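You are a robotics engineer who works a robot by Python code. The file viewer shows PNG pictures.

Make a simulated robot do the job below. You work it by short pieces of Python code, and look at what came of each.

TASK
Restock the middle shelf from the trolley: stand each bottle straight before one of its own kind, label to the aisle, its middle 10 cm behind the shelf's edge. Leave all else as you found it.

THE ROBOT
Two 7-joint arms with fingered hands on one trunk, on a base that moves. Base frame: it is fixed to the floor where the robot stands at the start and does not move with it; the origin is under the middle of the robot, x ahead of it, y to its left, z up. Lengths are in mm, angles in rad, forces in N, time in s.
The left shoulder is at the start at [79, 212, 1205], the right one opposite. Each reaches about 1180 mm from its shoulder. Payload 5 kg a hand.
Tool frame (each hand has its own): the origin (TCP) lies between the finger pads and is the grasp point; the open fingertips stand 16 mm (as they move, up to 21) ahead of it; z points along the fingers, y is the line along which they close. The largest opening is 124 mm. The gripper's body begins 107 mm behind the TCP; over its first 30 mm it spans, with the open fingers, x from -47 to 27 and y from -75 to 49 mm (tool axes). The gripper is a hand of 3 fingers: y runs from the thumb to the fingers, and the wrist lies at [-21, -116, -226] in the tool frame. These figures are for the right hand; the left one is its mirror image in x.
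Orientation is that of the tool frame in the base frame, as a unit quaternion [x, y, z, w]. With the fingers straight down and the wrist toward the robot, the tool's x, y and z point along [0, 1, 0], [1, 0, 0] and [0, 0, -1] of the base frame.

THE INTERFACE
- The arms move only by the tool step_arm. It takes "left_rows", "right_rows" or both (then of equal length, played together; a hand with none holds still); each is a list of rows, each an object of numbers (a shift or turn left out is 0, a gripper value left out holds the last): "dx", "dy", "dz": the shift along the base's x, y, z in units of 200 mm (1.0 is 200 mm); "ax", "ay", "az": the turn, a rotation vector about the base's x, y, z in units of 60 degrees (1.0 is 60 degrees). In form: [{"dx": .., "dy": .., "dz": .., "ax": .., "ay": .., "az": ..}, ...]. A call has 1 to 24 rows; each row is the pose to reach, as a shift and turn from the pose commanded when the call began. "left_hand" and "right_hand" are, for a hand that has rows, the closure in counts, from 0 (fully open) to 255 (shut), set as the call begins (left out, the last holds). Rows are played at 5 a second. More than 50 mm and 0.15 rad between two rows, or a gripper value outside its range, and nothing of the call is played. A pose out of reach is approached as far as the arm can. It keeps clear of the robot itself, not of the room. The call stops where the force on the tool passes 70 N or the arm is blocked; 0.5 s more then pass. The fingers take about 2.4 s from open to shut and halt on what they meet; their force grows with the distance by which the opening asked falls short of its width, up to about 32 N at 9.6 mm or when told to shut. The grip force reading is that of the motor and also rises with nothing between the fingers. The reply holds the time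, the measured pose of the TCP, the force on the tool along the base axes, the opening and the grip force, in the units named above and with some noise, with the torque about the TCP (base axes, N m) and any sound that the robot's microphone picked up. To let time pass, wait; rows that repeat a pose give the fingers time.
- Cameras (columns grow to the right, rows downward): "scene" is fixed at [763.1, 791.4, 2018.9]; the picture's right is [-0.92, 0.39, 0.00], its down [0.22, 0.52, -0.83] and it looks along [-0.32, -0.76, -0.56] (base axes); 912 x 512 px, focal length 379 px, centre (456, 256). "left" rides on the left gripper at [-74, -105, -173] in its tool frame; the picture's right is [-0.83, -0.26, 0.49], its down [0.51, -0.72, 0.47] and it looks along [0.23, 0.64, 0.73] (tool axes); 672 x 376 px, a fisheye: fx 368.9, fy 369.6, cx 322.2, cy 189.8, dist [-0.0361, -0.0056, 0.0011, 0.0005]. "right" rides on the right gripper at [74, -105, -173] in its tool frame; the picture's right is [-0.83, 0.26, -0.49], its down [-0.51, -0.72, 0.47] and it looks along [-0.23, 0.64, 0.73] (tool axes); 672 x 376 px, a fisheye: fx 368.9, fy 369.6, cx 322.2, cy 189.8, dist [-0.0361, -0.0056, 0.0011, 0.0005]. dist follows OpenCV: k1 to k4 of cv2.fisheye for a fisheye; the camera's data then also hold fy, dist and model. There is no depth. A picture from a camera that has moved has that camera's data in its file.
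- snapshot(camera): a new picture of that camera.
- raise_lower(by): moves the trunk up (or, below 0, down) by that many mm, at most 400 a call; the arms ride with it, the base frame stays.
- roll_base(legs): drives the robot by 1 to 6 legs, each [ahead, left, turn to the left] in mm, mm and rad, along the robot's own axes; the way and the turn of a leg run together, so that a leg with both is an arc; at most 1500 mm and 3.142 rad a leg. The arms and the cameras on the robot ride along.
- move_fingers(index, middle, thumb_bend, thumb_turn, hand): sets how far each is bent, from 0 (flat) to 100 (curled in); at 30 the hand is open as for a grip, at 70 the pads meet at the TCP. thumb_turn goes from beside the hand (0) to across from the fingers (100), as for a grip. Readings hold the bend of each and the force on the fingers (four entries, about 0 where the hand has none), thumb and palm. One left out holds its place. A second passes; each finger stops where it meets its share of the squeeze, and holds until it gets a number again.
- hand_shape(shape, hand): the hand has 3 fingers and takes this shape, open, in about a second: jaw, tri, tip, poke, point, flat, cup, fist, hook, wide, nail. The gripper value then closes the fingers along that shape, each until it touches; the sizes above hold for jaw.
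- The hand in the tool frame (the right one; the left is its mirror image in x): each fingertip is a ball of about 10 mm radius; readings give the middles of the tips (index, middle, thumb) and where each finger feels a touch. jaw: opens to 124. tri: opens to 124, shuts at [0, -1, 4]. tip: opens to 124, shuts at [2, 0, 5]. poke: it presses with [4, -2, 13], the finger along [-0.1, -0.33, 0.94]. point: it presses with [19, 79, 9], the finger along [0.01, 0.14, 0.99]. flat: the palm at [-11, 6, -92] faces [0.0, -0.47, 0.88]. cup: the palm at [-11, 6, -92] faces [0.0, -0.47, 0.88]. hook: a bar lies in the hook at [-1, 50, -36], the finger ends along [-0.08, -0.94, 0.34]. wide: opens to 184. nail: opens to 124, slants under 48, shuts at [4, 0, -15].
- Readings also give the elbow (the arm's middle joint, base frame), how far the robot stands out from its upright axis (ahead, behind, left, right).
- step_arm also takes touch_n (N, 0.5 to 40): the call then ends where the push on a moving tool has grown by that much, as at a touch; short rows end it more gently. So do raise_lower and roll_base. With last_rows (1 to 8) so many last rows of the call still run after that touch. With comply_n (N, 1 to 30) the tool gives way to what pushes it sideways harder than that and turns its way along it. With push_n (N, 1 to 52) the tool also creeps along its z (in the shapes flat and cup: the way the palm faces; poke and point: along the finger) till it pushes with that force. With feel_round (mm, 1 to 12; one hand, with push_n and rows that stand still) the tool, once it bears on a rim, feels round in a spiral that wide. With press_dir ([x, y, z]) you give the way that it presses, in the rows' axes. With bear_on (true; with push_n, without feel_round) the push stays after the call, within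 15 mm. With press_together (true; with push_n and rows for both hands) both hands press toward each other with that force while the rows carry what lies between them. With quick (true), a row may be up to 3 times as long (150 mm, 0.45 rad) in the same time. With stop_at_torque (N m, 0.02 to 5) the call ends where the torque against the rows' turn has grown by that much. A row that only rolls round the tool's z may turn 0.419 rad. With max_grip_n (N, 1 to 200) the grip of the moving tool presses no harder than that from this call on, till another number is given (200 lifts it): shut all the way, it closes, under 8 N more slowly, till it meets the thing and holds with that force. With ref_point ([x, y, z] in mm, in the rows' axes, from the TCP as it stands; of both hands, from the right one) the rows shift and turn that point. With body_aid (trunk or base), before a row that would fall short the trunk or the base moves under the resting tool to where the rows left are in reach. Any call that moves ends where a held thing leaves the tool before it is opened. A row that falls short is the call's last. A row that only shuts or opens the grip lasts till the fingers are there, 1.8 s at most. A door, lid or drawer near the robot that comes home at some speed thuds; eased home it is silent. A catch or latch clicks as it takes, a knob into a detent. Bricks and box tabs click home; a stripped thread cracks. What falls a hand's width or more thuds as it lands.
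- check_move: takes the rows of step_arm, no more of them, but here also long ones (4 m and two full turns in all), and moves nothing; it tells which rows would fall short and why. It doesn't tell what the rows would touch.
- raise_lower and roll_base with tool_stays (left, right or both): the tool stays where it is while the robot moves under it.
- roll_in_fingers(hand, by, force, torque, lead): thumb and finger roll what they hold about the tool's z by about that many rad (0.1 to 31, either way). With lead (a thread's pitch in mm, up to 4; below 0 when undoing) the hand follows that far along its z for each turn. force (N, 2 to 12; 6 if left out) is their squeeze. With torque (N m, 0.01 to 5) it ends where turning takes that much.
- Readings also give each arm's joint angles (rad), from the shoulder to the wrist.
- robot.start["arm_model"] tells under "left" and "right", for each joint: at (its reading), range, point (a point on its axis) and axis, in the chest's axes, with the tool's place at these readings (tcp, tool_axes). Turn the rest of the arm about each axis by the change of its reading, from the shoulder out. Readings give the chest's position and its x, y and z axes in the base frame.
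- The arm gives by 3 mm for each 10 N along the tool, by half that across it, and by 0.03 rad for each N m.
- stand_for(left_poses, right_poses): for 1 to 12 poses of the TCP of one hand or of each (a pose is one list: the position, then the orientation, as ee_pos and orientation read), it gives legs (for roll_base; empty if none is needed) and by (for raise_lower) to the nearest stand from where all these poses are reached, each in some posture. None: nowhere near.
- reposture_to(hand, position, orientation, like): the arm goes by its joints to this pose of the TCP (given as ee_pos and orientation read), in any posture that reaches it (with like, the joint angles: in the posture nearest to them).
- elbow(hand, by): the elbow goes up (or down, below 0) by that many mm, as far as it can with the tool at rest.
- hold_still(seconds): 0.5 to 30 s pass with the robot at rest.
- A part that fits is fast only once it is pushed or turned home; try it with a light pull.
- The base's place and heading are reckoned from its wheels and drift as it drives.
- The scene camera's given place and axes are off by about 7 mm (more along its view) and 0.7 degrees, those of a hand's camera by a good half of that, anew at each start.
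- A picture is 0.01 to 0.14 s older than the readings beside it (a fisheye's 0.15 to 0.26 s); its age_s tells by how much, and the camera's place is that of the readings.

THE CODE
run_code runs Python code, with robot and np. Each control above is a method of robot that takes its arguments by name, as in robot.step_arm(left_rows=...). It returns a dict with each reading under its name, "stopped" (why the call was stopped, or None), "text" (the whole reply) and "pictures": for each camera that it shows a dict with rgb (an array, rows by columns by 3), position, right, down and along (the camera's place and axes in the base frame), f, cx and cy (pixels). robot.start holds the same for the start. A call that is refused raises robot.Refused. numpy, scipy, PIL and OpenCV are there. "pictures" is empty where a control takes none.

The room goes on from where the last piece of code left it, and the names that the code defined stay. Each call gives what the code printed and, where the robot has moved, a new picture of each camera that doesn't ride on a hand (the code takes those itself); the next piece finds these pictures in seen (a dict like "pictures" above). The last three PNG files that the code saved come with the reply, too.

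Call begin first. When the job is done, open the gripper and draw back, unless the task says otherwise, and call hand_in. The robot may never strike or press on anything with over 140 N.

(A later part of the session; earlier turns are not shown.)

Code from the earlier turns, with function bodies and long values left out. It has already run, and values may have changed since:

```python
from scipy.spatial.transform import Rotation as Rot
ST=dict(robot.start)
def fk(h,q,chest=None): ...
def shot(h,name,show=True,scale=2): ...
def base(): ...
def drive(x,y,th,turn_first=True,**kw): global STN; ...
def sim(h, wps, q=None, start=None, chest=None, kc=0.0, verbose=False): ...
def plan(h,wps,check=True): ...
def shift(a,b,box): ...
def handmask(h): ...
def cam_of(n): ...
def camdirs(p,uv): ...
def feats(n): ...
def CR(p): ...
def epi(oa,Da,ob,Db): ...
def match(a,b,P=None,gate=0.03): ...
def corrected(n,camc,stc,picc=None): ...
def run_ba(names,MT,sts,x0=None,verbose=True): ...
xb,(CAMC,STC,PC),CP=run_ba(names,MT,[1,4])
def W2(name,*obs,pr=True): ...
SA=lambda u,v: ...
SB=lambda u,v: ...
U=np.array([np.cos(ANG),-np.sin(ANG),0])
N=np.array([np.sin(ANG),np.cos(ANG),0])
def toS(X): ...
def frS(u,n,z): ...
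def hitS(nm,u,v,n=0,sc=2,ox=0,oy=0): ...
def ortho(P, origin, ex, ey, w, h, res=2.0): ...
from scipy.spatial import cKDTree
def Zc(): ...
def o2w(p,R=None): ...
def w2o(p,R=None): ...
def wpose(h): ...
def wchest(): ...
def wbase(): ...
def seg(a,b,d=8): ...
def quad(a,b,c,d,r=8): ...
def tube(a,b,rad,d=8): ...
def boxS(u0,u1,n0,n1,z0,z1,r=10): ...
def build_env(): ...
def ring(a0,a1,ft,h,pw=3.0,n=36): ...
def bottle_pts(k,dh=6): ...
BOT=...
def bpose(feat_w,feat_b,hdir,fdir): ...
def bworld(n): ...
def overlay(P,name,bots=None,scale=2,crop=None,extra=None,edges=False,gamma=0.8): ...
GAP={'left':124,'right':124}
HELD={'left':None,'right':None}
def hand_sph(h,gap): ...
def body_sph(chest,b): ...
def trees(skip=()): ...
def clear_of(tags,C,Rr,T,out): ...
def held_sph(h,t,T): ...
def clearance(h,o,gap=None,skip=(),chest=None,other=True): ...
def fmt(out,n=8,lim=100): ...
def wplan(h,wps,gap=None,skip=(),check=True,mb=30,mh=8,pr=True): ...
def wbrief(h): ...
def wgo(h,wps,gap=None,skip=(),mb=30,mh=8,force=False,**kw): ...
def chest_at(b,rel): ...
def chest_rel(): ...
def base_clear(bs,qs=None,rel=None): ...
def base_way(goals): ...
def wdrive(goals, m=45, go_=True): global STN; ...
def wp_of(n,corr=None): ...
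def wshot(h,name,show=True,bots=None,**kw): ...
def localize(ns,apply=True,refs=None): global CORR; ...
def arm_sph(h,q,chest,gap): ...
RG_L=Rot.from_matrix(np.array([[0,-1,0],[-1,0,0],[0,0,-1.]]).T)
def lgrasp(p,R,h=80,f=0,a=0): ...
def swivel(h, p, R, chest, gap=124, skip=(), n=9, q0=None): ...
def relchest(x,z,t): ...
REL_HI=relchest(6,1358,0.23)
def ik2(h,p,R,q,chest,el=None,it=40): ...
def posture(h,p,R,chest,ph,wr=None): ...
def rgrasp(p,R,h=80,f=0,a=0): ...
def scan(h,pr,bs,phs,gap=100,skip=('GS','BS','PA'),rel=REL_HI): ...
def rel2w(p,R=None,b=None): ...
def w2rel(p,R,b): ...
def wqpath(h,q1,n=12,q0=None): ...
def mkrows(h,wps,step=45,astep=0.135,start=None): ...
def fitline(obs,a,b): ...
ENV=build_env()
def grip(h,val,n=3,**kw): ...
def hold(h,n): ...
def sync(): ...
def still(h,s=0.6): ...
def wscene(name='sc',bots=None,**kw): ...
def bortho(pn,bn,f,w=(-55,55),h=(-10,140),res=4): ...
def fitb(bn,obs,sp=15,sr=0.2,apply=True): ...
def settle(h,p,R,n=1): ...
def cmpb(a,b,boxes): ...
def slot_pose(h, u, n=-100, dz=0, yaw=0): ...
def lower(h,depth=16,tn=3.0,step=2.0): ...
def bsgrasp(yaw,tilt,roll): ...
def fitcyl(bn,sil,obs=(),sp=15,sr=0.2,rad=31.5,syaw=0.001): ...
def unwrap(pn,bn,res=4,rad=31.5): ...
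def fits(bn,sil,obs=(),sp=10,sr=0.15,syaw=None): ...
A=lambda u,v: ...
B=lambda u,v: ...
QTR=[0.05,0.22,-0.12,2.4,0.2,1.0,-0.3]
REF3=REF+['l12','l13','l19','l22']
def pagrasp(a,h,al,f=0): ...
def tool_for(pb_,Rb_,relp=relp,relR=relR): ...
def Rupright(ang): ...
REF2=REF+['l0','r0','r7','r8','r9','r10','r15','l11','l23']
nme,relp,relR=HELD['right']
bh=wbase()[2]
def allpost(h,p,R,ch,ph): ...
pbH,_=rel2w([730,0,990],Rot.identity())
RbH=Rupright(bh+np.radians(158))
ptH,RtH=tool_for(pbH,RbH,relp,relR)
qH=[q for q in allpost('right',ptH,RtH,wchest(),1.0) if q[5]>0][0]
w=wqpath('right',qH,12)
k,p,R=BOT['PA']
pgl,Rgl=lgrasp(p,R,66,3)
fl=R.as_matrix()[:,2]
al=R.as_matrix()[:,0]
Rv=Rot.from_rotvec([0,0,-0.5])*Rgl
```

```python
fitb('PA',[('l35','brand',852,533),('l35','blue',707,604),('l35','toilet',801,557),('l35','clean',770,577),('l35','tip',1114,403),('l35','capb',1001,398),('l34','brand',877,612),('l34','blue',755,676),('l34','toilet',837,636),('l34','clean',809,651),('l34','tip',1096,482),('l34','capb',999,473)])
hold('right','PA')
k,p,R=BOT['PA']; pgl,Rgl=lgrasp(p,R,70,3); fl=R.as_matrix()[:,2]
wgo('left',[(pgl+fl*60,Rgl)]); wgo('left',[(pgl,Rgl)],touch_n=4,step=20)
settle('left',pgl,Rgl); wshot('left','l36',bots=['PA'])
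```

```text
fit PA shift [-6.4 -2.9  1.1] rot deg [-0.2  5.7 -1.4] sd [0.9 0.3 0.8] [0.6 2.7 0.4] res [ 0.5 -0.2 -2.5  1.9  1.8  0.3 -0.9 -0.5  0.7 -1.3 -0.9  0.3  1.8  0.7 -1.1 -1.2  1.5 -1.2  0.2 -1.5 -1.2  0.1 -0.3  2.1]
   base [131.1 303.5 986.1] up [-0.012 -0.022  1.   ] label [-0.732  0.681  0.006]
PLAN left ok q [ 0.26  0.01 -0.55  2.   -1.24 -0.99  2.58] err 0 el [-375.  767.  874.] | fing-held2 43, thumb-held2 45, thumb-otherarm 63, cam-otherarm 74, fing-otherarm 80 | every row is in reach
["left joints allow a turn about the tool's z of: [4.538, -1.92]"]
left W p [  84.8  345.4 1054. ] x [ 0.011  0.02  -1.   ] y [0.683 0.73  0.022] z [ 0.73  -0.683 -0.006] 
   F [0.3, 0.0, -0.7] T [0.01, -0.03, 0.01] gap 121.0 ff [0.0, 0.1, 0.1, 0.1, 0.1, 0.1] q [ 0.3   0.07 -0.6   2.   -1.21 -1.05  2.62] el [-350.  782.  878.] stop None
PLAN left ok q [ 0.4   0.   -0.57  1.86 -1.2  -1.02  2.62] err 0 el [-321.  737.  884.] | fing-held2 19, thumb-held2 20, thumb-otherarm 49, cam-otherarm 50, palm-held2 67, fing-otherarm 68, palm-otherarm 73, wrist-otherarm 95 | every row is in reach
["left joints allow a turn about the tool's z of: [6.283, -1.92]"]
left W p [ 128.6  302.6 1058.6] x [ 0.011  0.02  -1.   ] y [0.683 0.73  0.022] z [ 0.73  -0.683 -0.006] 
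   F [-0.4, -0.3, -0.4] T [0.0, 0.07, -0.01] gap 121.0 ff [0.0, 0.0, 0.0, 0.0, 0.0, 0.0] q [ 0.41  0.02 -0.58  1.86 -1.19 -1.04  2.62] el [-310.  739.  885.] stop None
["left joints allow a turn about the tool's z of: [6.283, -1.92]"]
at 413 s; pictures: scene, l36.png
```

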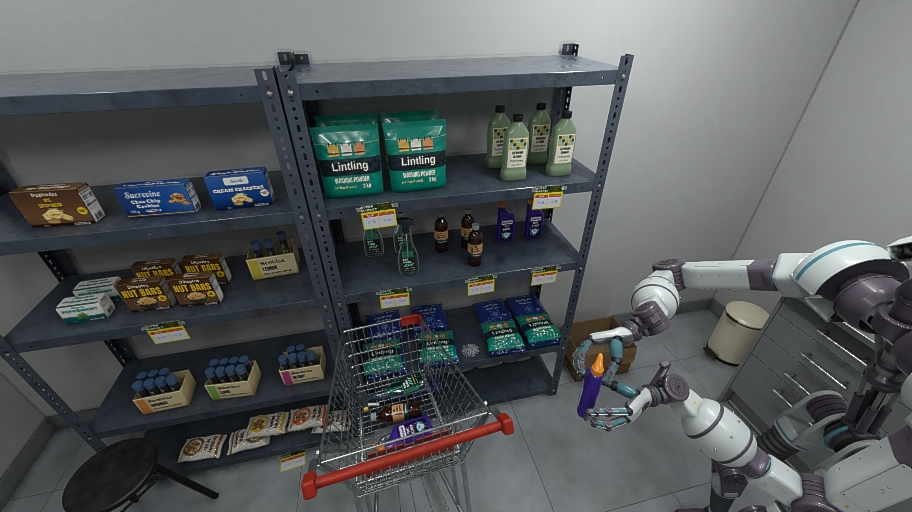

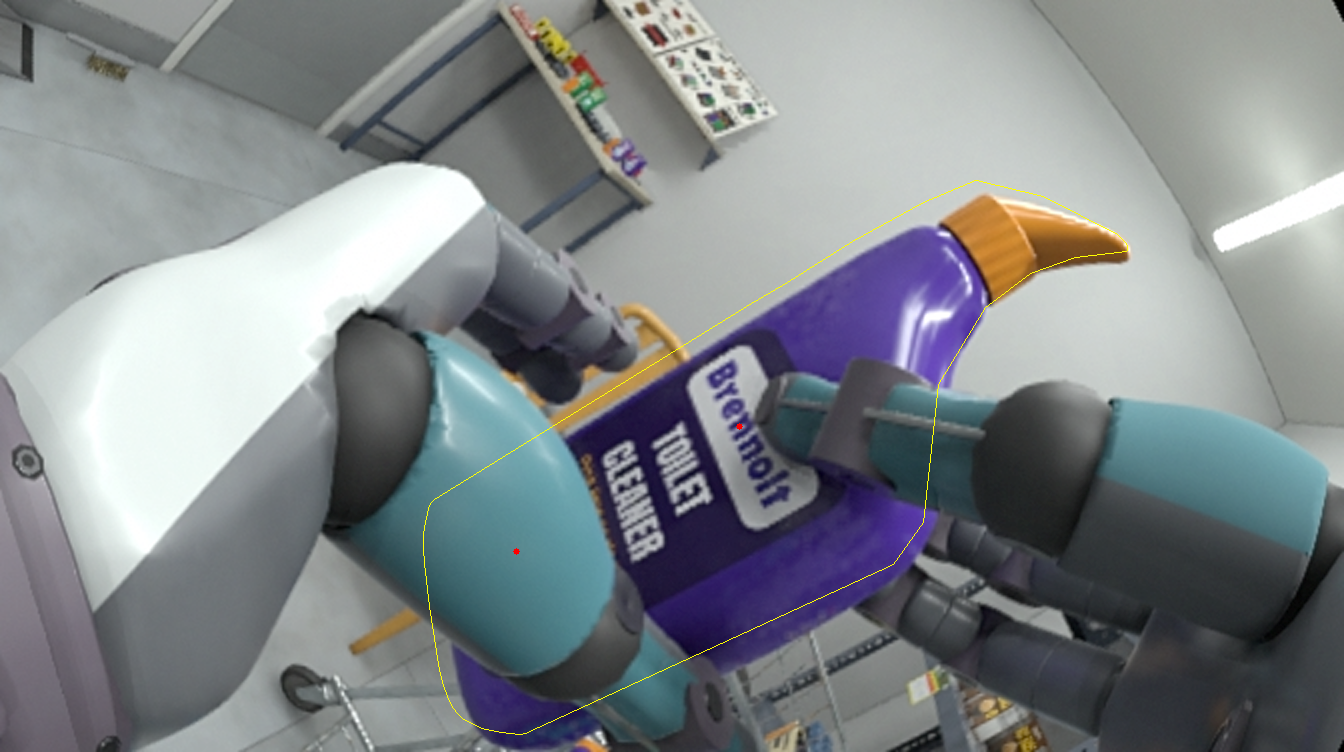

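```python
fits('PA',[('l36',720,342),('l36',900,232),('l36',800,637),('l36',900,577),('l36',455,680),('l36',510,747),('l36',1010,200),('l35',700,527),('l35',900,410),('l35',850,675),('l34',760,571),('l34',850,712)],
 [('l36','brand',752,436),('l36','toilet',682,470),('l36','clean',634,500),('l36','tip',1128,254),('l36','capb',966,262),
 ('l35','brand',852,533),('l35','blue',707,604),('l35','toilet',801,557),('l35','clean',770,577),('l35','tip',1114,403),('l35','capb',1001,398),('l34','brand',877,612),('l34','blue',755,676),('l34','toilet',837,636),('l34','clean',809,651),('l34','tip',1096,482),('l34','capb',999,473)])
hold('right','PA')
k,p,R=BOT['PA']; pgl,Rgl=lgrasp(p,R,70,3)
wgo('left',[(pgl,Rgl)],touch_n=4,step=20); settle('left',pgl,Rgl)
grip('left',255,n=8); still('left'); still('right'); wshot('left','l37',bots=['PA']); print(ST.get('left_touch'))
```

```text
fit PA shift [ 3.1  0.7 -3.4] rot deg [ 0.9 -5.8  1. ] sd [0.2 0.2 0.4] [0.3 0.7 0.2] res [-1.3 -0.  -7.6 -2.3  2.9 -0.9  0.8 -0.  -1.5 -3.   0.9 -2.7 -2.2 -0.9 -0.8  2.4 -1.3  1.9 -0.3 -2.9 -0.1  3.1  2.2  1.3  0.9  4.6  4.1  2.3  1.8  1.7  1.6
 -0.8  0.5  3.6  2.4  0.   0.8 -1.5  2.5 -1.8  1.4 -1.9 -0.8 -0.  -0.5  2.6]
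   base [131.3 296.5 986.8] up [-0.011  0.003  1.   ] label [-0.659  0.752 -0.009]
PLAN left ok q [ 0.4   0.06 -0.57  1.89 -1.1  -0.94  2.62] err 0 el [-307.  759.  884.] | thumb-held2 19, fing-held2 20, thumb-otherarm 50, cam-otherarm 57, fing-otherarm 67, palm-held2 68, palm-otherarm 72 | every row is in reach
["left joints allow a turn about the tool's z of: [6.109, -2.094]"]
left W p [ 129.6  298.5 1058.7] x [ 0.017 -0.008 -1.   ] y [0.753 0.658 0.008] z [ 0.658 -0.753  0.017] 
   F [0.4, -0.6, -0.8] T [0.03, -0.01, 0.02] gap 121.0 ff [0.1, 0.0, 0.0, 0.0, 0.1, 0.1] q [ 0.41  0.07 -0.58  1.88 -1.1  -0.94  2.64] el [-304.  761.  883.] stop None
["left joints allow a turn about the tool's z of: [6.109, -2.094]"]
left gap 81.2 gf 32.0 ff [19.6, 10.8, 0.0, 0.1, 30.9, 0.1] F [-0.4, -0.2, -0.2] T [0.03, -0.04, 0.03] tips [[-7.4, 49.4, 5.5], [16.1, 51.0, 4.8], [-0.7, -52.0, 3.6]] stop None
left mean F [-0.6, -1.1, -0.5] T [0.02, -0.04, 0.02] gap 81.2 ff [19.6, 10.9, 0.0, 0.0, 30.9, 0.1]
right mean F [0.7, 0.4, -4.6] T [-0.05, 0.11, 0.01] gap 37.8 ff [18.5, 9.6, 0.0, 0.1, 28.1, 0.0]
[[-8.5, 43.8, 4.7], [15.6, 44.5, 4.5], [-0.4, -44.6, 3.9]]
at 420 s; pictures: scene, l37.png
```

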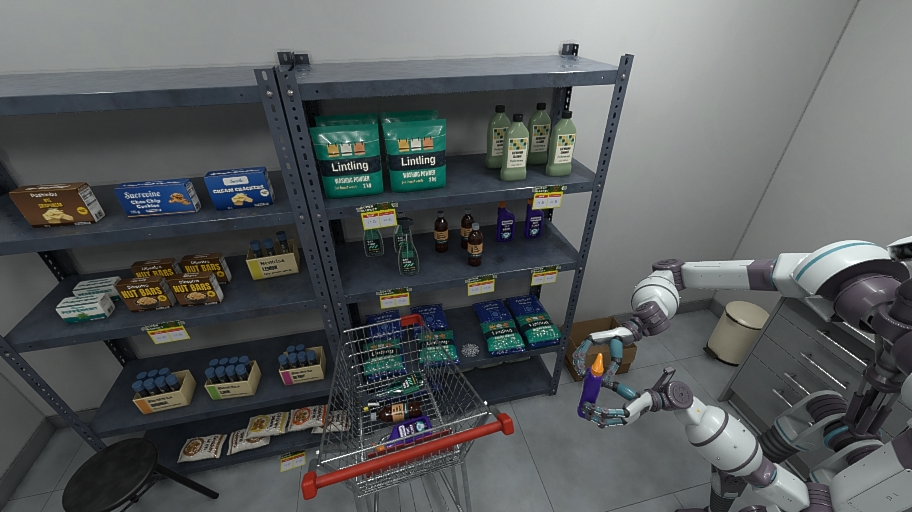

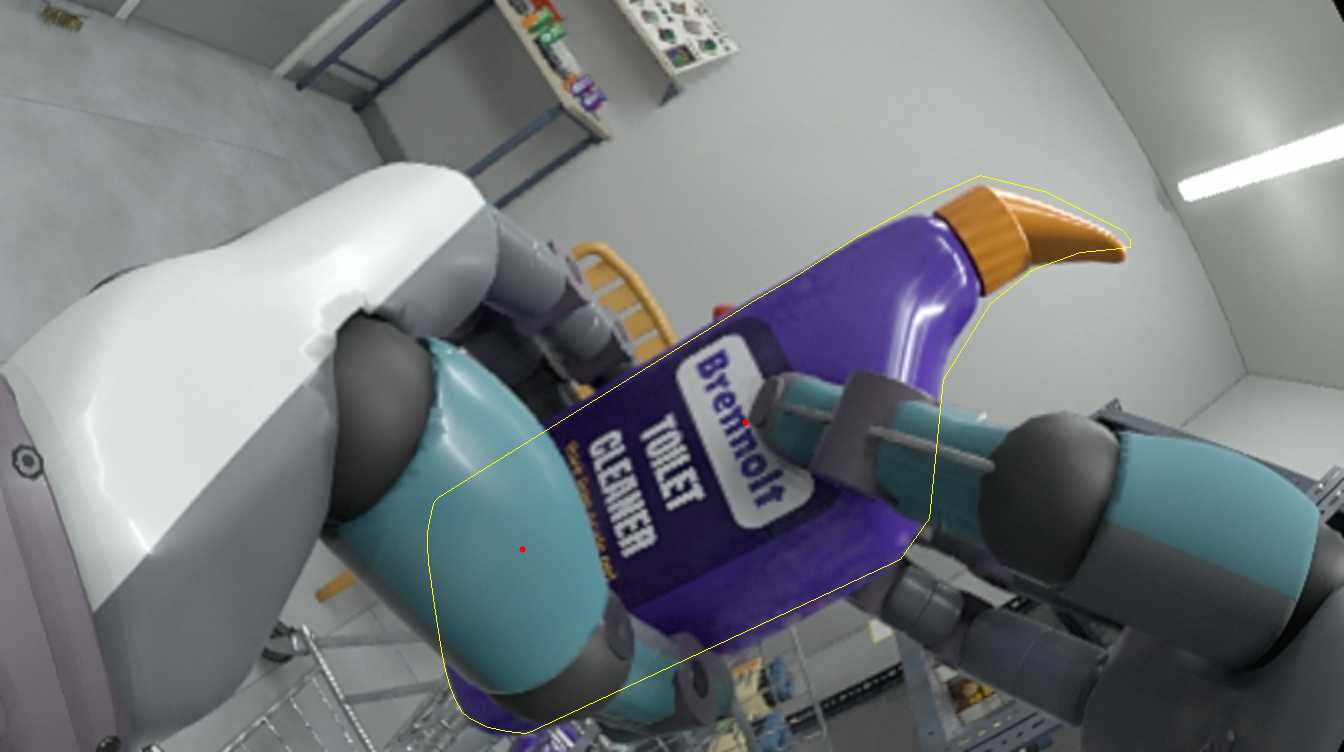

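```python
hold('left','PA'); HELD['right']=None; GAP['left']=84
grip('right',100,n=5); still('left')
p,R=wpose('right'); zr=R.as_matrix()[:,2]
wgo('right',[(p-zr*90,R),(p-zr*100+[40,-130,20],R)],step=20,mh=5); still('left'); sync(); wshot('left','l38',bots=['PA']); wshot('right','r27',bots=['PA']);
```

```text
right gap 76.4 gf 0.1 ff [0.1, 0.1, 0.0, 0.0, 0.0, 0.1] F [-0.7, 0.1, 0.0] T [0.0, 0.0, 0.0] tips [[8.2, 48.0, 4.7], [-15.0, 47.9, 4.6], [0.2, -48.3, 3.3]] stop None
left mean F [-0.7, 0.2, 0.9] T [0.02, 0.04, 0.01] gap 81.4 ff [18.8, 10.4, 0.1, 0.1, 29.1, 0.0]
PLAN right ok q [ 1.16  1.01 -0.88  1.9  -2.25  0.71 -1.48] err 0 el [-562.  -33. 1203.] | thumb-held2 20, fing-held2 21, thumb-otherarm 56, fing-otherarm 57, palm-held2 86, wrist-otherarm 90 | every row is in reach
["right joints allow a turn about the tool's z of: [5.585, -0.524]"]
right W p [  93.5  101.8 1189.4] x [0.392 0.341 0.854] y [ 0.661 -0.751 -0.003] z [ 0.64   0.566 -0.52 ] 
   F [-0.3, 0.2, 0.9] T [-0.01, -0.02, -0.05] gap 76.4 ff [0.0, 0.0, 0.0, 0.0, 0.0, 0.1] q [ 1.19  1.02 -0.93  1.9  -2.26  0.68 -1.46] el [-562.  -38. 1213.] stop None
left mean F [0.2, 0.0, -0.2] T [0.06, 0.02, 0.0] gap 81.4 ff [18.9, 10.4, 0.0, 0.0, 29.1, 0.1]
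at 428 s; pictures: scene, l38.png, r27.png
```

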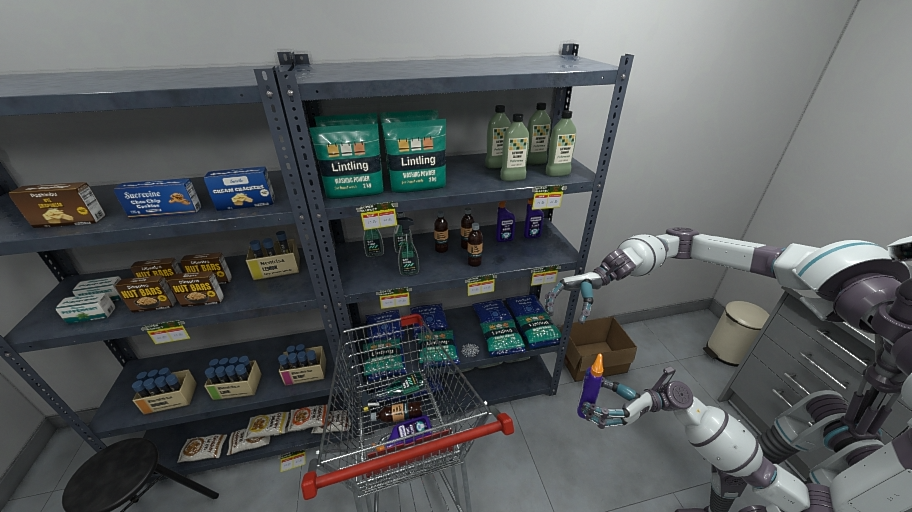

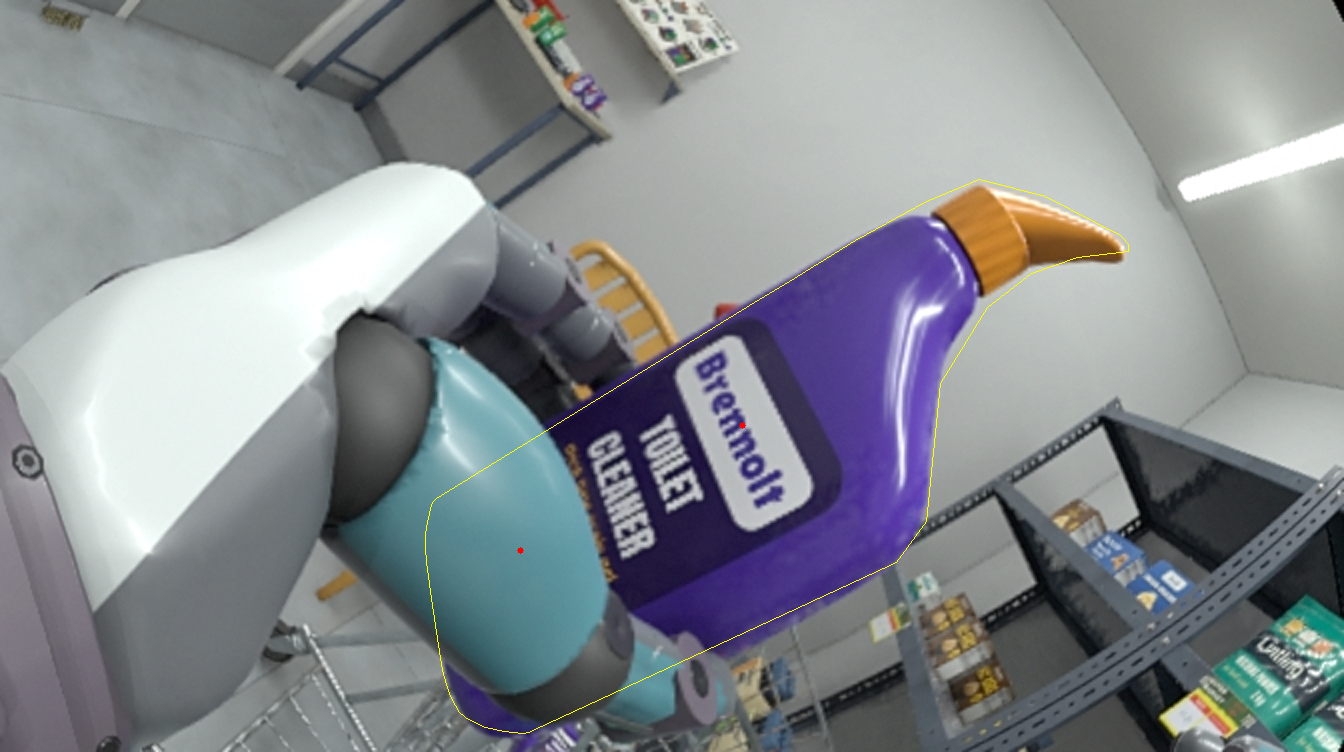

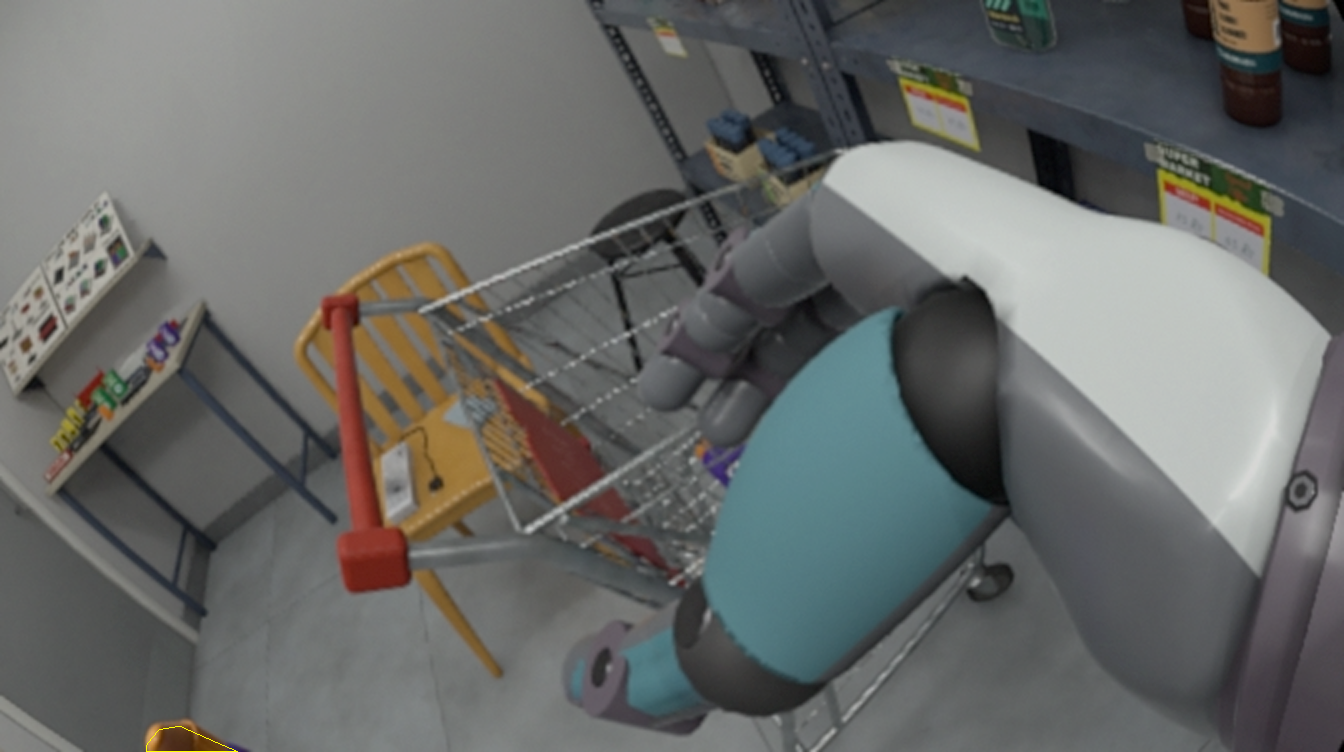

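```python
ENV['cabinet']=np.concatenate([quad((-1250,-100,0),(-1270,1300,0),(-1270,1300,1000),(-1250,-100,1000),30),quad((-1250,-100,1000),(-1270,1300,1000),(-1800,1300,1000),(-1800,-100,1000),30)])
ENV['box']=quad((-950,-270,250),(-560,-300,250),(-560,-700,250),(-950,-700,250),30)
TREE={k:cKDTree(v) for k,v in ENV.items()}
sync(); Rup=Rot.from_rotvec([0,0,wbase()[2]+0.8])*slot_pose('left',0)[1]
pl2,_=rel2w([720,160,1120],R); wgo('left',[(pl2,Rup)],step=30); sync()
QV=[0.6,0.65,-0.3,2.2,-1.0,0.9,-0.9]
wgo('right',wqpath('right',QV,5)+wqpath('right',QTR,8,QV),mb=60,mh=60)
for b in [(-620,370,-0.9),(-680,330,-0.8)]:
    print(b,fmt({k:v for k,v in base_clear([b]).items() if k[0][0] in 'Rb'},4,140))
    for nm,pr in (('place',slot_pose('left',-131)),('entry',slot_pose('left',-131,120,25))):
        ch=chest_at(b,REL_HI)
        for ph in(0.2,0.7):
            for q in posture('left',*pr,ch,ph,[(0,-0.6,1.6)]):
                c=clearance('left',[(q,)],110,(),ch,False); print('  ',nm,ph,q.round(1).tolist(),fk('left',q,ch)[0][3].round(),fmt({k:v for k,v in c.items() if k[0]!='held'},5,140))
```

```text
PLAN left ok q [ 0.43  0.7  -0.4   2.07 -0.1  -0.46  2.38] err 0 el [-181. 1018.  990.] |  | every row is in reach
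["left joints allow a turn about the tool's z of: [6.283, -2.967]"]
left W p [ 185.7  443.9 1122.9] x [ 0.002  0.004 -1.   ] y [0.986 0.166 0.002] z [ 0.166 -0.986 -0.004] 
   F [-0.7, 0.7, -4.7] T [0.04, 0.02, -0.07] gap 80.4 ff [19.8, 10.9, 0.0, 0.1, 30.5, 0.0] q [ 0.48  0.77 -0.48  2.07 -0.22 -0.47  2.56] el [-160. 1035. 1017.] stop None
PLAN right ok q [ 0.13  0.56 -0.33  2.4   0.51  1.13 -0.7 ] err 0 el [-715.  205.  940.] |  | every row is in reach
["right joints allow a turn about the tool's z of: [1.396, -0.698]"]
right W p [-267.7  286.7 1357.5] x [ 0.472  0.881 -0.018] y [-0.72   0.397  0.568] z [ 0.508 -0.256  0.822] 
   F [-0.5, 0.3, 0.5] T [0.01, -0.01, 0.02] gap 76.3 ff [0.1, 0.0, 0.1, 0.0, 0.1, 0.1] q [ 0.13  0.55 -0.32  2.39  0.5   1.13 -0.69] el [-712.  205.  937.] stop None
(-620, 370, -0.9) 
   place 0.2 [0.7, -0.1, -0.5, 1.4, -0.7, -0.5, 2.4] [-327.  236.  957.] palm-mid 30, thumb-posts 36, palm-tags 38, fing-mid 40, palm-posts 48
   place 0.7 [1.0, 0.1, -0.9, 1.4, -0.7, -0.7, 2.9] [-206.  241. 1009.] palm-mid 30, thumb-posts 36, palm-tags 38, fing-mid 40, palm-posts 48
   entry 0.2 [0.4, 0.1, -0.4, 2.0, -0.3, -0.6, 2.0] [-331.  414.  891.] thumb-posts 115, fing-mid 133, fing-tags 138
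   entry 0.7 [0.6, 0.5, -0.8, 2.0, -0.5, -0.8, 2.6] [-167.  442.  960.] thumb-posts 115, fing-mid 133, fing-tags 138
(-680, 330, -0.8) 
   place 0.2 [0.7, -0.1, -0.5, 1.4, -0.5, -0.4, 2.3] [-373.  229.  956.] palm-mid 30, thumb-posts 36, palm-tags 38, fing-mid 40, palm-posts 48
   place 0.7 [1.0, 0.1, -0.9, 1.4, -0.7, -0.6, 2.8] [-253.  247. 1009.] palm-mid 30, thumb-posts 36, palm-tags 38, fing-mid 40, palm-posts 48
   entry 0.2 [0.4, 0.1, -0.3, 2.0, -0.0, -0.5, 1.8] [-389.  397.  893.] thumb-posts 115, fing-mid 133, fing-tags 138
   entry 0.7 [0.6, 0.5, -0.7, 2.0, -0.4, -0.6, 2.5] [-233.  450.  962.] thumb-posts 115, fing-mid 133, fing-tags 138
at 437 s; pictures: scene
```

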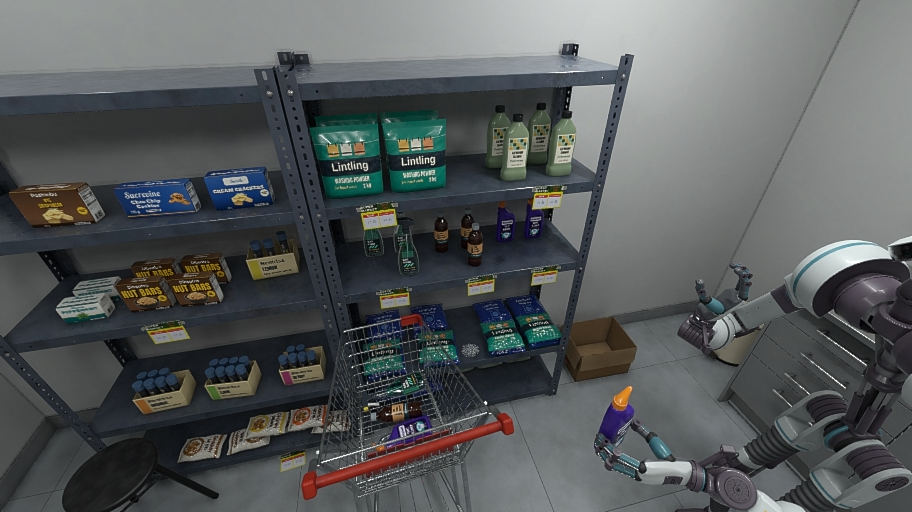

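```python
import inspect
print(wbrief('left'), wbase(), HELD, GAP)
print(BOT.keys())
```

```text
left W p [ 186.9  443.6 1122.9] x [-0.     0.002 -1.   ] y [0.986 0.17  0.   ] z [ 0.17  -0.985 -0.002] 
   F [0.6, -0.7, -5.0] T [0.02, 0.05, 0.02] gap 79.9 ff [20.4, 11.1, 0.1, 0.0, 31.2, 0.0] q [ 0.48  0.77 -0.48  2.07 -0.22 -0.48  2.56] el [-161. 1035. 1016.] stop None
None [-529.121  622.04    -0.464] {'left': ('PA', array([70.063, -0.981,  3.042]), Rotation.from_matrix(array([[-0.   , -1.   ,  0.001],
                            [-1.   ,  0.   , -0.002],
                            [ 0.002, -0.001, -1.   ]]))), 'right': None} {'left': 84, 'right': 76.4}
dict_keys(['G1', 'G2', 'B1', 'B2', 'P1', 'P2', 'PA', 'PB', 'GL', 'BL', 'GS', 'BS'])
at 437 s; pictures: none, as the robot has not moved
```

```python
print(REF2,REF3); print(Rup.as_matrix().round(3)); print(RG_L.as_matrix().round(3))
```

```text
(h, wps, q=None, start=None, chest=None, kc=0.0, verbose=False)
['l4', 'l5', 'l6', 'l7', 'l8', 'l9', 'l10', 'r3', 'r4', 'r5', 'r6', 'l1', 'l2', 'l3', 'r1', 'l0', 'r0', 'r7', 'r8', 'r9', 'r10', 'r15', 'l11', 'l23'] ['l4', 'l5', 'l6', 'l7', 'l8', 'l9', 'l10', 'r3', 'r4', 'r5', 'r6', 'l1', 'l2', 'l3', 'r1', 'l12', 'l13', 'l19', 'l22']
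[[-0.     0.986  0.165]
 [ 0.001  0.165 -0.986]
 [-1.     0.    -0.001]]
[[ 0. -1.  0.]
 [-1.  0. -0.]
 [ 0.  0. -1.]]
at 437 s; pictures: none, as the robot has not moved
```

```python
print(U,N,frS(-131,-100,1009), frS(-131,110,1009))
pc=rel2w([680,-20,1130])
wgo('left',[(pc,Rup)])
for g in [(-680,330,-0.8),(-620,370,-0.9)]:
    wdrive([g],go_=False)
    ch=chest_at(g,chest_rel()); print(g, toS(np.r_[chest_at(g,chest_rel())[0]]).round(), toS(rel2w([680,-20,1130],b=np.array(g))).round())
```

```text
[ 0.986 -0.168  0.   ] [0.168 0.986 0.   ] [-207.643 -437.266 1009.   ] [-172.26  -230.268 1009.   ]
PLAN left ok q [ 0.45  0.36 -0.56  2.14 -0.32 -0.7   2.24] err 0 el [-227.  874.  915.] |  | every row is in reach
["left joints allow a turn about the tool's z of: [5.411, -2.094]"]
left W p [  67.7  299.5 1129. ] x [-0.     0.004 -1.   ] y [0.986 0.164 0.   ] z [ 0.164 -0.986 -0.004] 
   F [-0.1, 0.6, -5.1] T [0.03, -0.03, -0.02] gap 79.9 ff [20.1, 11.0, 0.0, 0.0, 30.9, 0.0] q [ 0.53  0.46 -0.67  2.14 -0.4  -0.74  2.43] el [-184.  900.  939.] stop None
DRIVE ok held-posts 134
(-680, 330, -0.8) [-718.  572. 1358.] [-188.  160. 1130.]
DRIVE ok held-posts 136
(-620, 370, -0.9) [-666.  621. 1358.] [-180.  158. 1130.]
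at 439 s; pictures: scene
```

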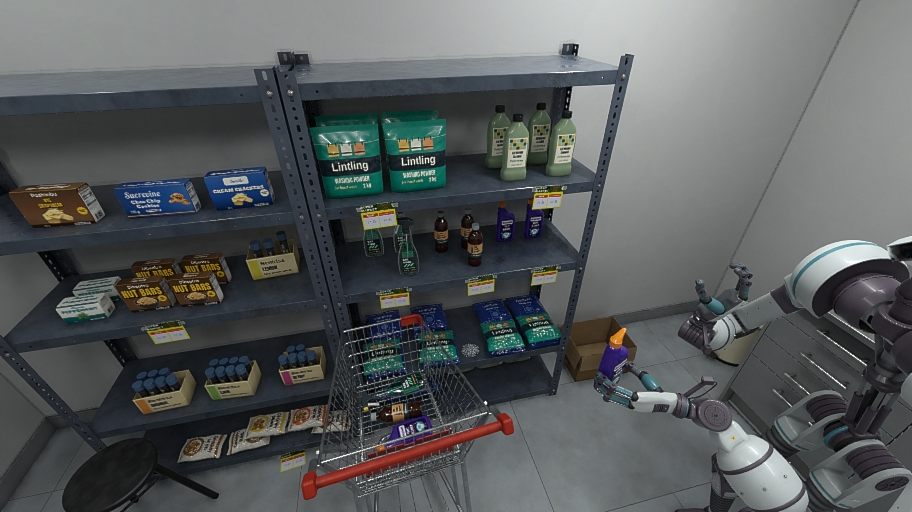

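```python
wdrive([(-620,370,-0.9)])
wshot('left','l39',show=False); localize(['l39'],refs=REF3); sync(); overlay(CP['l39'],'l39',edges=True); wbrief('left'); print(wbase())
wplan('left',[slot_pose('left',-131,110,30)])
```

```text
DRIVE ok held-posts 136
base W [-624.31   359.94    -0.918] stopped None []
LOC matches 328 inl 0.76 delta [10.3  0.1 16. ] sd [1.4 1.4 2.1] pic [-2.2  2.8  0.1  0.   0.   1.2]
left W p [-207.8 -176.1 1127.7] x [ 0.001  0.006 -1.   ] y [ 0.964 -0.267 -0.001] z [-0.267 -0.964 -0.006] 
   F [0.6, 0.4, -4.7] T [0.02, 0.0, -0.01] gap 79.9 ff [19.9, 10.8, 0.1, 0.1, 30.9, 0.0] q [ 0.53  0.46 -0.67  2.14 -0.4  -0.74  2.43] el [-184.  473.  941.] stop None
[-613.651  360.499   -0.902]
PLAN left ok q [ 0.54  0.31 -0.6   1.99 -0.48 -0.71  2.39] err 0 el [-228.  424.  920.] | held-mid 97, held-tags 100 | every row is in reach
at 442 s; pictures: scene, l39.png
```

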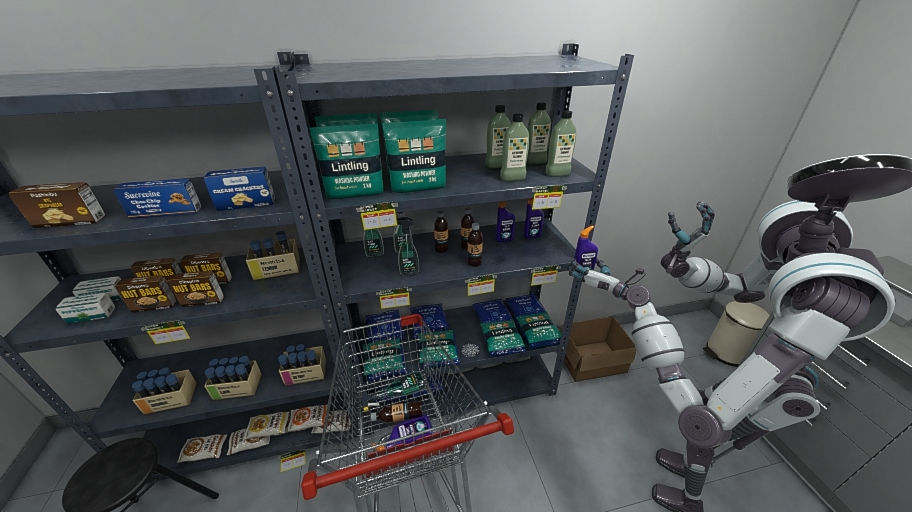

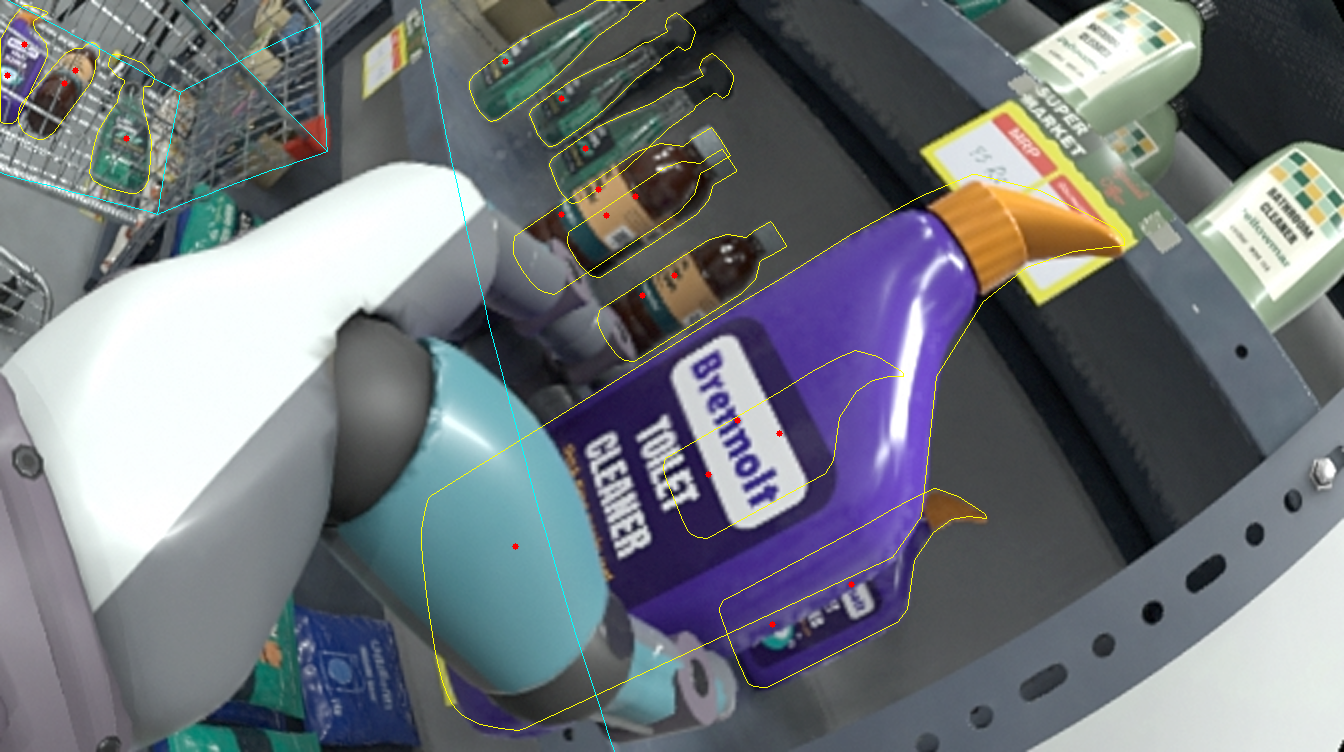

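```python
wgo('left',[slot_pose('left',-131,110,30)])
wshot('left','l40',show=False); localize(['l39','l40'],refs=REF3); sync(); overlay(CP['l40'],'l40',edges=True); print(toS(BOT['PA'][1]))
for k in ['P1','P2']: print(k,toS(BOT[k][1]).round(1))
wplan('left',[slot_pose('left',-131,110,20),slot_pose('left',-131,-100,14)])
```

```text
PLAN left ok q [ 0.54  0.31 -0.6   1.99 -0.48 -0.71  2.39] err 0 el [-228.  424.  920.] | held-mid 97, held-tags 100 | every row is in reach
["left joints allow a turn about the tool's z of: [0.524, -2.443]"]
left W p [-172.7 -230.8 1108.5] x [-0.002 -0.002 -1.   ] y [ 0.985 -0.171 -0.002] z [-0.171 -0.985  0.002] 
   F [0.6, 0.9, -4.6] T [0.03, 0.01, 0.05] gap 79.9 ff [19.8, 10.9, 0.0, 0.0, 30.6, 0.0] q [ 0.57  0.34 -0.65  1.98 -0.51 -0.73  2.46] el [-211.  423.  928.] stop None
LOC matches 564 inl 0.63 delta [ 0.7  2.6 -3.5] sd [1.  1.1 1.5] pic [-1.7  2.8  2.7  0.7 -0.8  1.3  8.3 -4.  -2.7 -0.7  0.8  1. ]
[-133.782  107.139 1038.445]
P1 [  18.4 -261.  1009. ]
P2 [-131. -261. 1009.]
PLAN left ok q [ 0.74 -0.11 -0.53  1.43 -0.69 -0.52  2.37] err 0 el [-325.  232.  954.] | held-mid 15, held-tags 27, palm-mid 43, thumb-posts 44, palm-posts 48, cam-posts 50, palm-tags 52, fing-mid 54 | every row is in reach
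at 444 s; pictures: scene, l40.png
```

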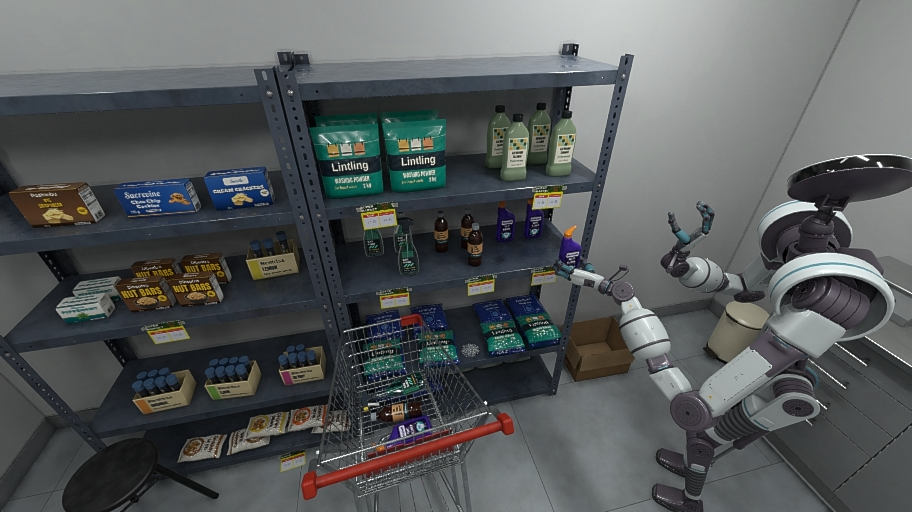

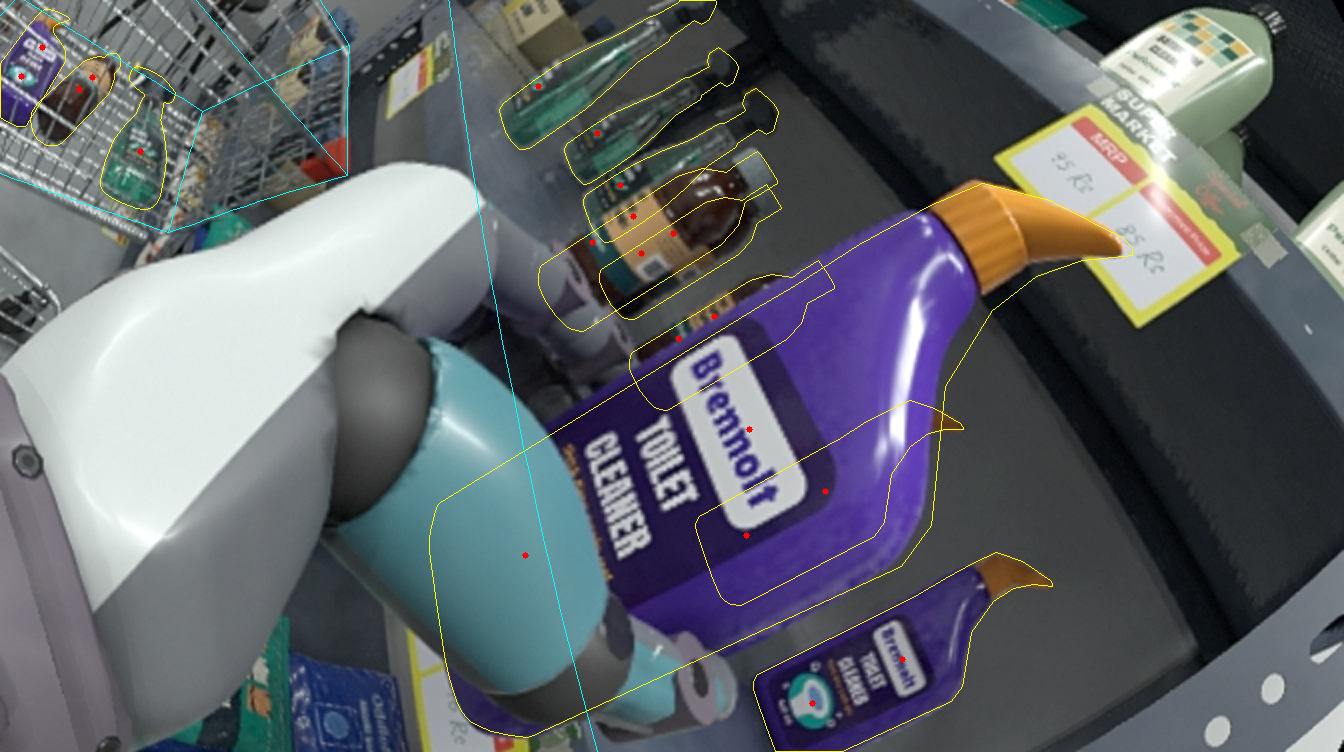

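```python
wgo('left',[slot_pose('left',-131,110,20),slot_pose('left',-131,-100,14)],step=30,touch_n=8)
still('left'); sync(); print(toS(BOT['PA'][1]))
wshot('left','l41',show=False); x=localize(['l41'],refs=REF3+['l39','l40'],apply=False); overlay(CP['l41'],'l41',edges=True)
```

```text
PLAN left ok q [ 0.74 -0.11 -0.53  1.43 -0.69 -0.52  2.37] err 0 el [-325.  232.  954.] | held-mid 15, held-tags 27, palm-mid 43, thumb-posts 44, palm-posts 48, cam-posts 50, palm-tags 52, fing-mid 54 | every row is in reach
["left joints allow a turn about the tool's z of: [0.524, -2.443]"]
left W p [-208.  -432.7 1096.6] x [-0.     0.007 -1.   ] y [ 0.986 -0.168 -0.002] z [-0.168 -0.986 -0.007] 
   F [0.4, -0.1, -5.4] T [0.02, 0.0, -0.03] gap 81.0 ff [18.4, 10.6, 0.1, 0.0, 28.8, 0.0] q [ 0.8  -0.02 -0.67  1.44 -0.7  -0.61  2.53] el [-281.  238.  965.] stop None
left mean F [0.0, 0.1, -5.7] T [0.0, 0.01, 0.01] gap 81.0 ff [18.4, 10.5, 0.0, 0.1, 29.0, 0.0]
[-133.213  -98.122 1026.219]
LOC matches 208 inl 0.73 delta [ 101.2   68.8 -103.3] sd [1.8 2.4 2.1] pic [-4.6  7.1 -0.8  0.1  0.1  0.8]
at 455 s; pictures: scene, l41.png
```

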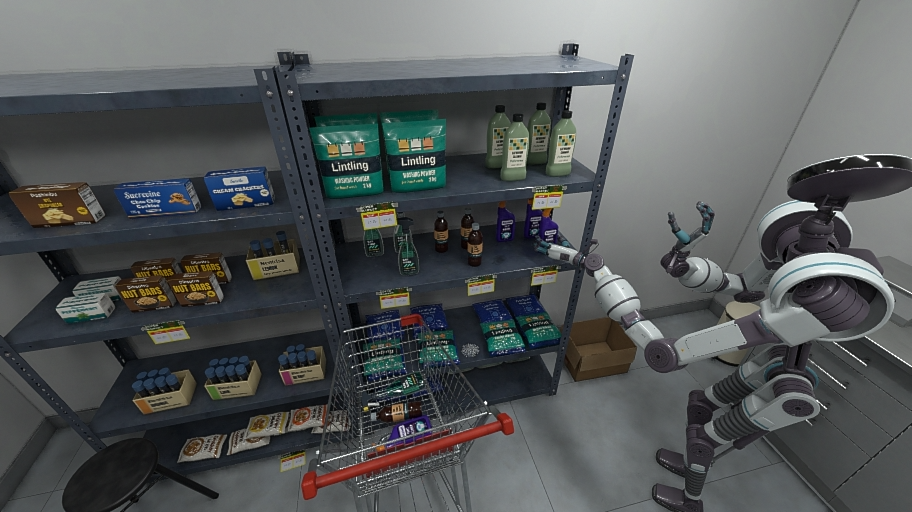

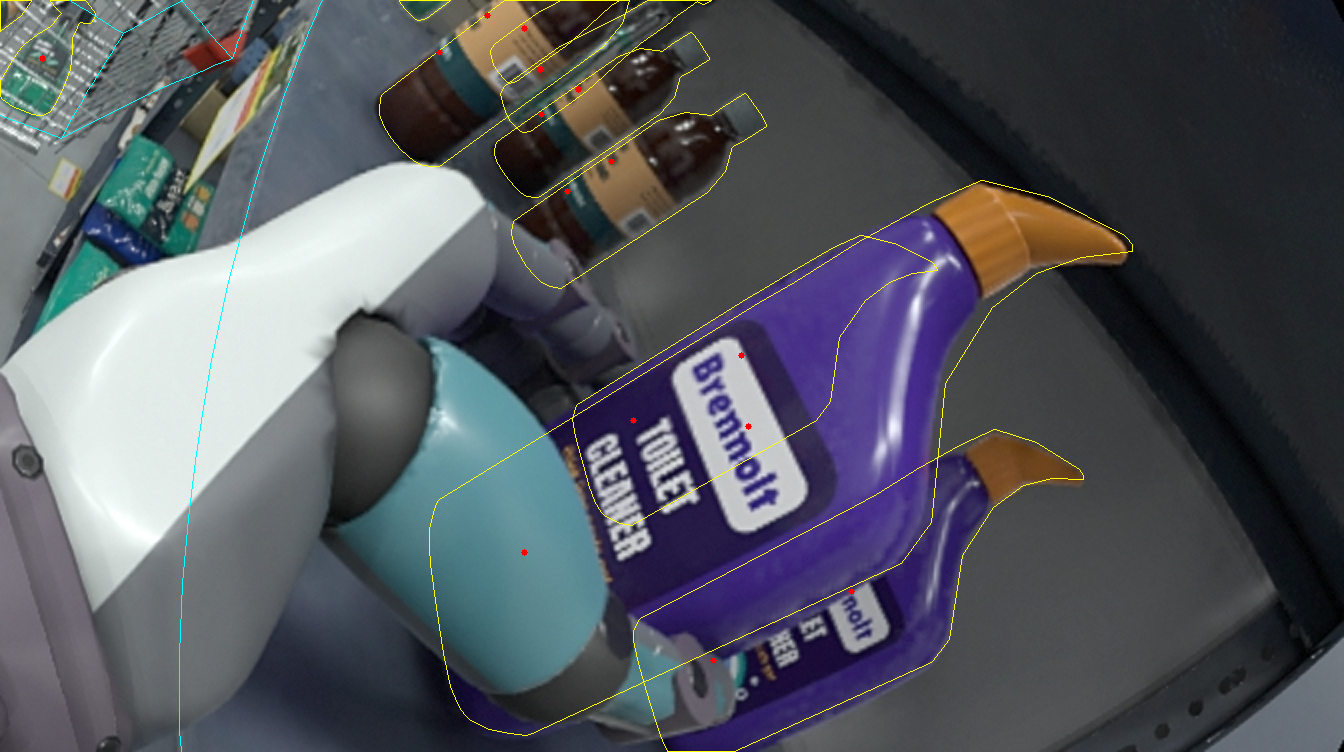

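```python
wgo('left',[slot_pose('left',-131,-100,8)],step=10,mh=4)
lower('left',20)
```

```text
PLAN left ok q [ 0.79 -0.03 -0.65  1.43 -0.73 -0.58  2.53] err 0 el [-286.  238.  962.] | held-mid 9, palm-mid 38, thumb-posts 44, palm-tags 46, palm-posts 48, fing-mid 48, cam-posts 50, thumb-mid 56 | every row is in reach
["left joints allow a turn about the tool's z of: [0.524, -2.618]"]
left W p [-203.9 -434.8 1088.6] x [ 0.006 -0.004 -1.   ] y [ 0.984 -0.176  0.006] z [-0.177 -0.984  0.003] 
   F [-0.6, 0.0, -5.5] T [0.03, -0.02, 0.01] gap 81.2 ff [19.4, 10.3, 0.0, 0.1, 29.7, 0.1] q [ 0.8  -0.02 -0.66  1.42 -0.74 -0.57  2.56] el [-282.  242.  964.] stop None
stop stopped in row 7 (left hand): the force on the tool changed by as much as was asked; the commanded pose now lies on the row's line, as far along as the tool got base [-129.1 -101.4 1009.2] up [-0.011  0.006  1.   ]
left mean F [-1.2, 0.7, -2.6] T [0.04, -0.01, 0.0] gap 80.0 ff [19.7, 10.7, 0.1, 0.0, 31.1, 0.0]
[-0.54, 0.45, -2.46]
at 458 s; pictures: scene
```

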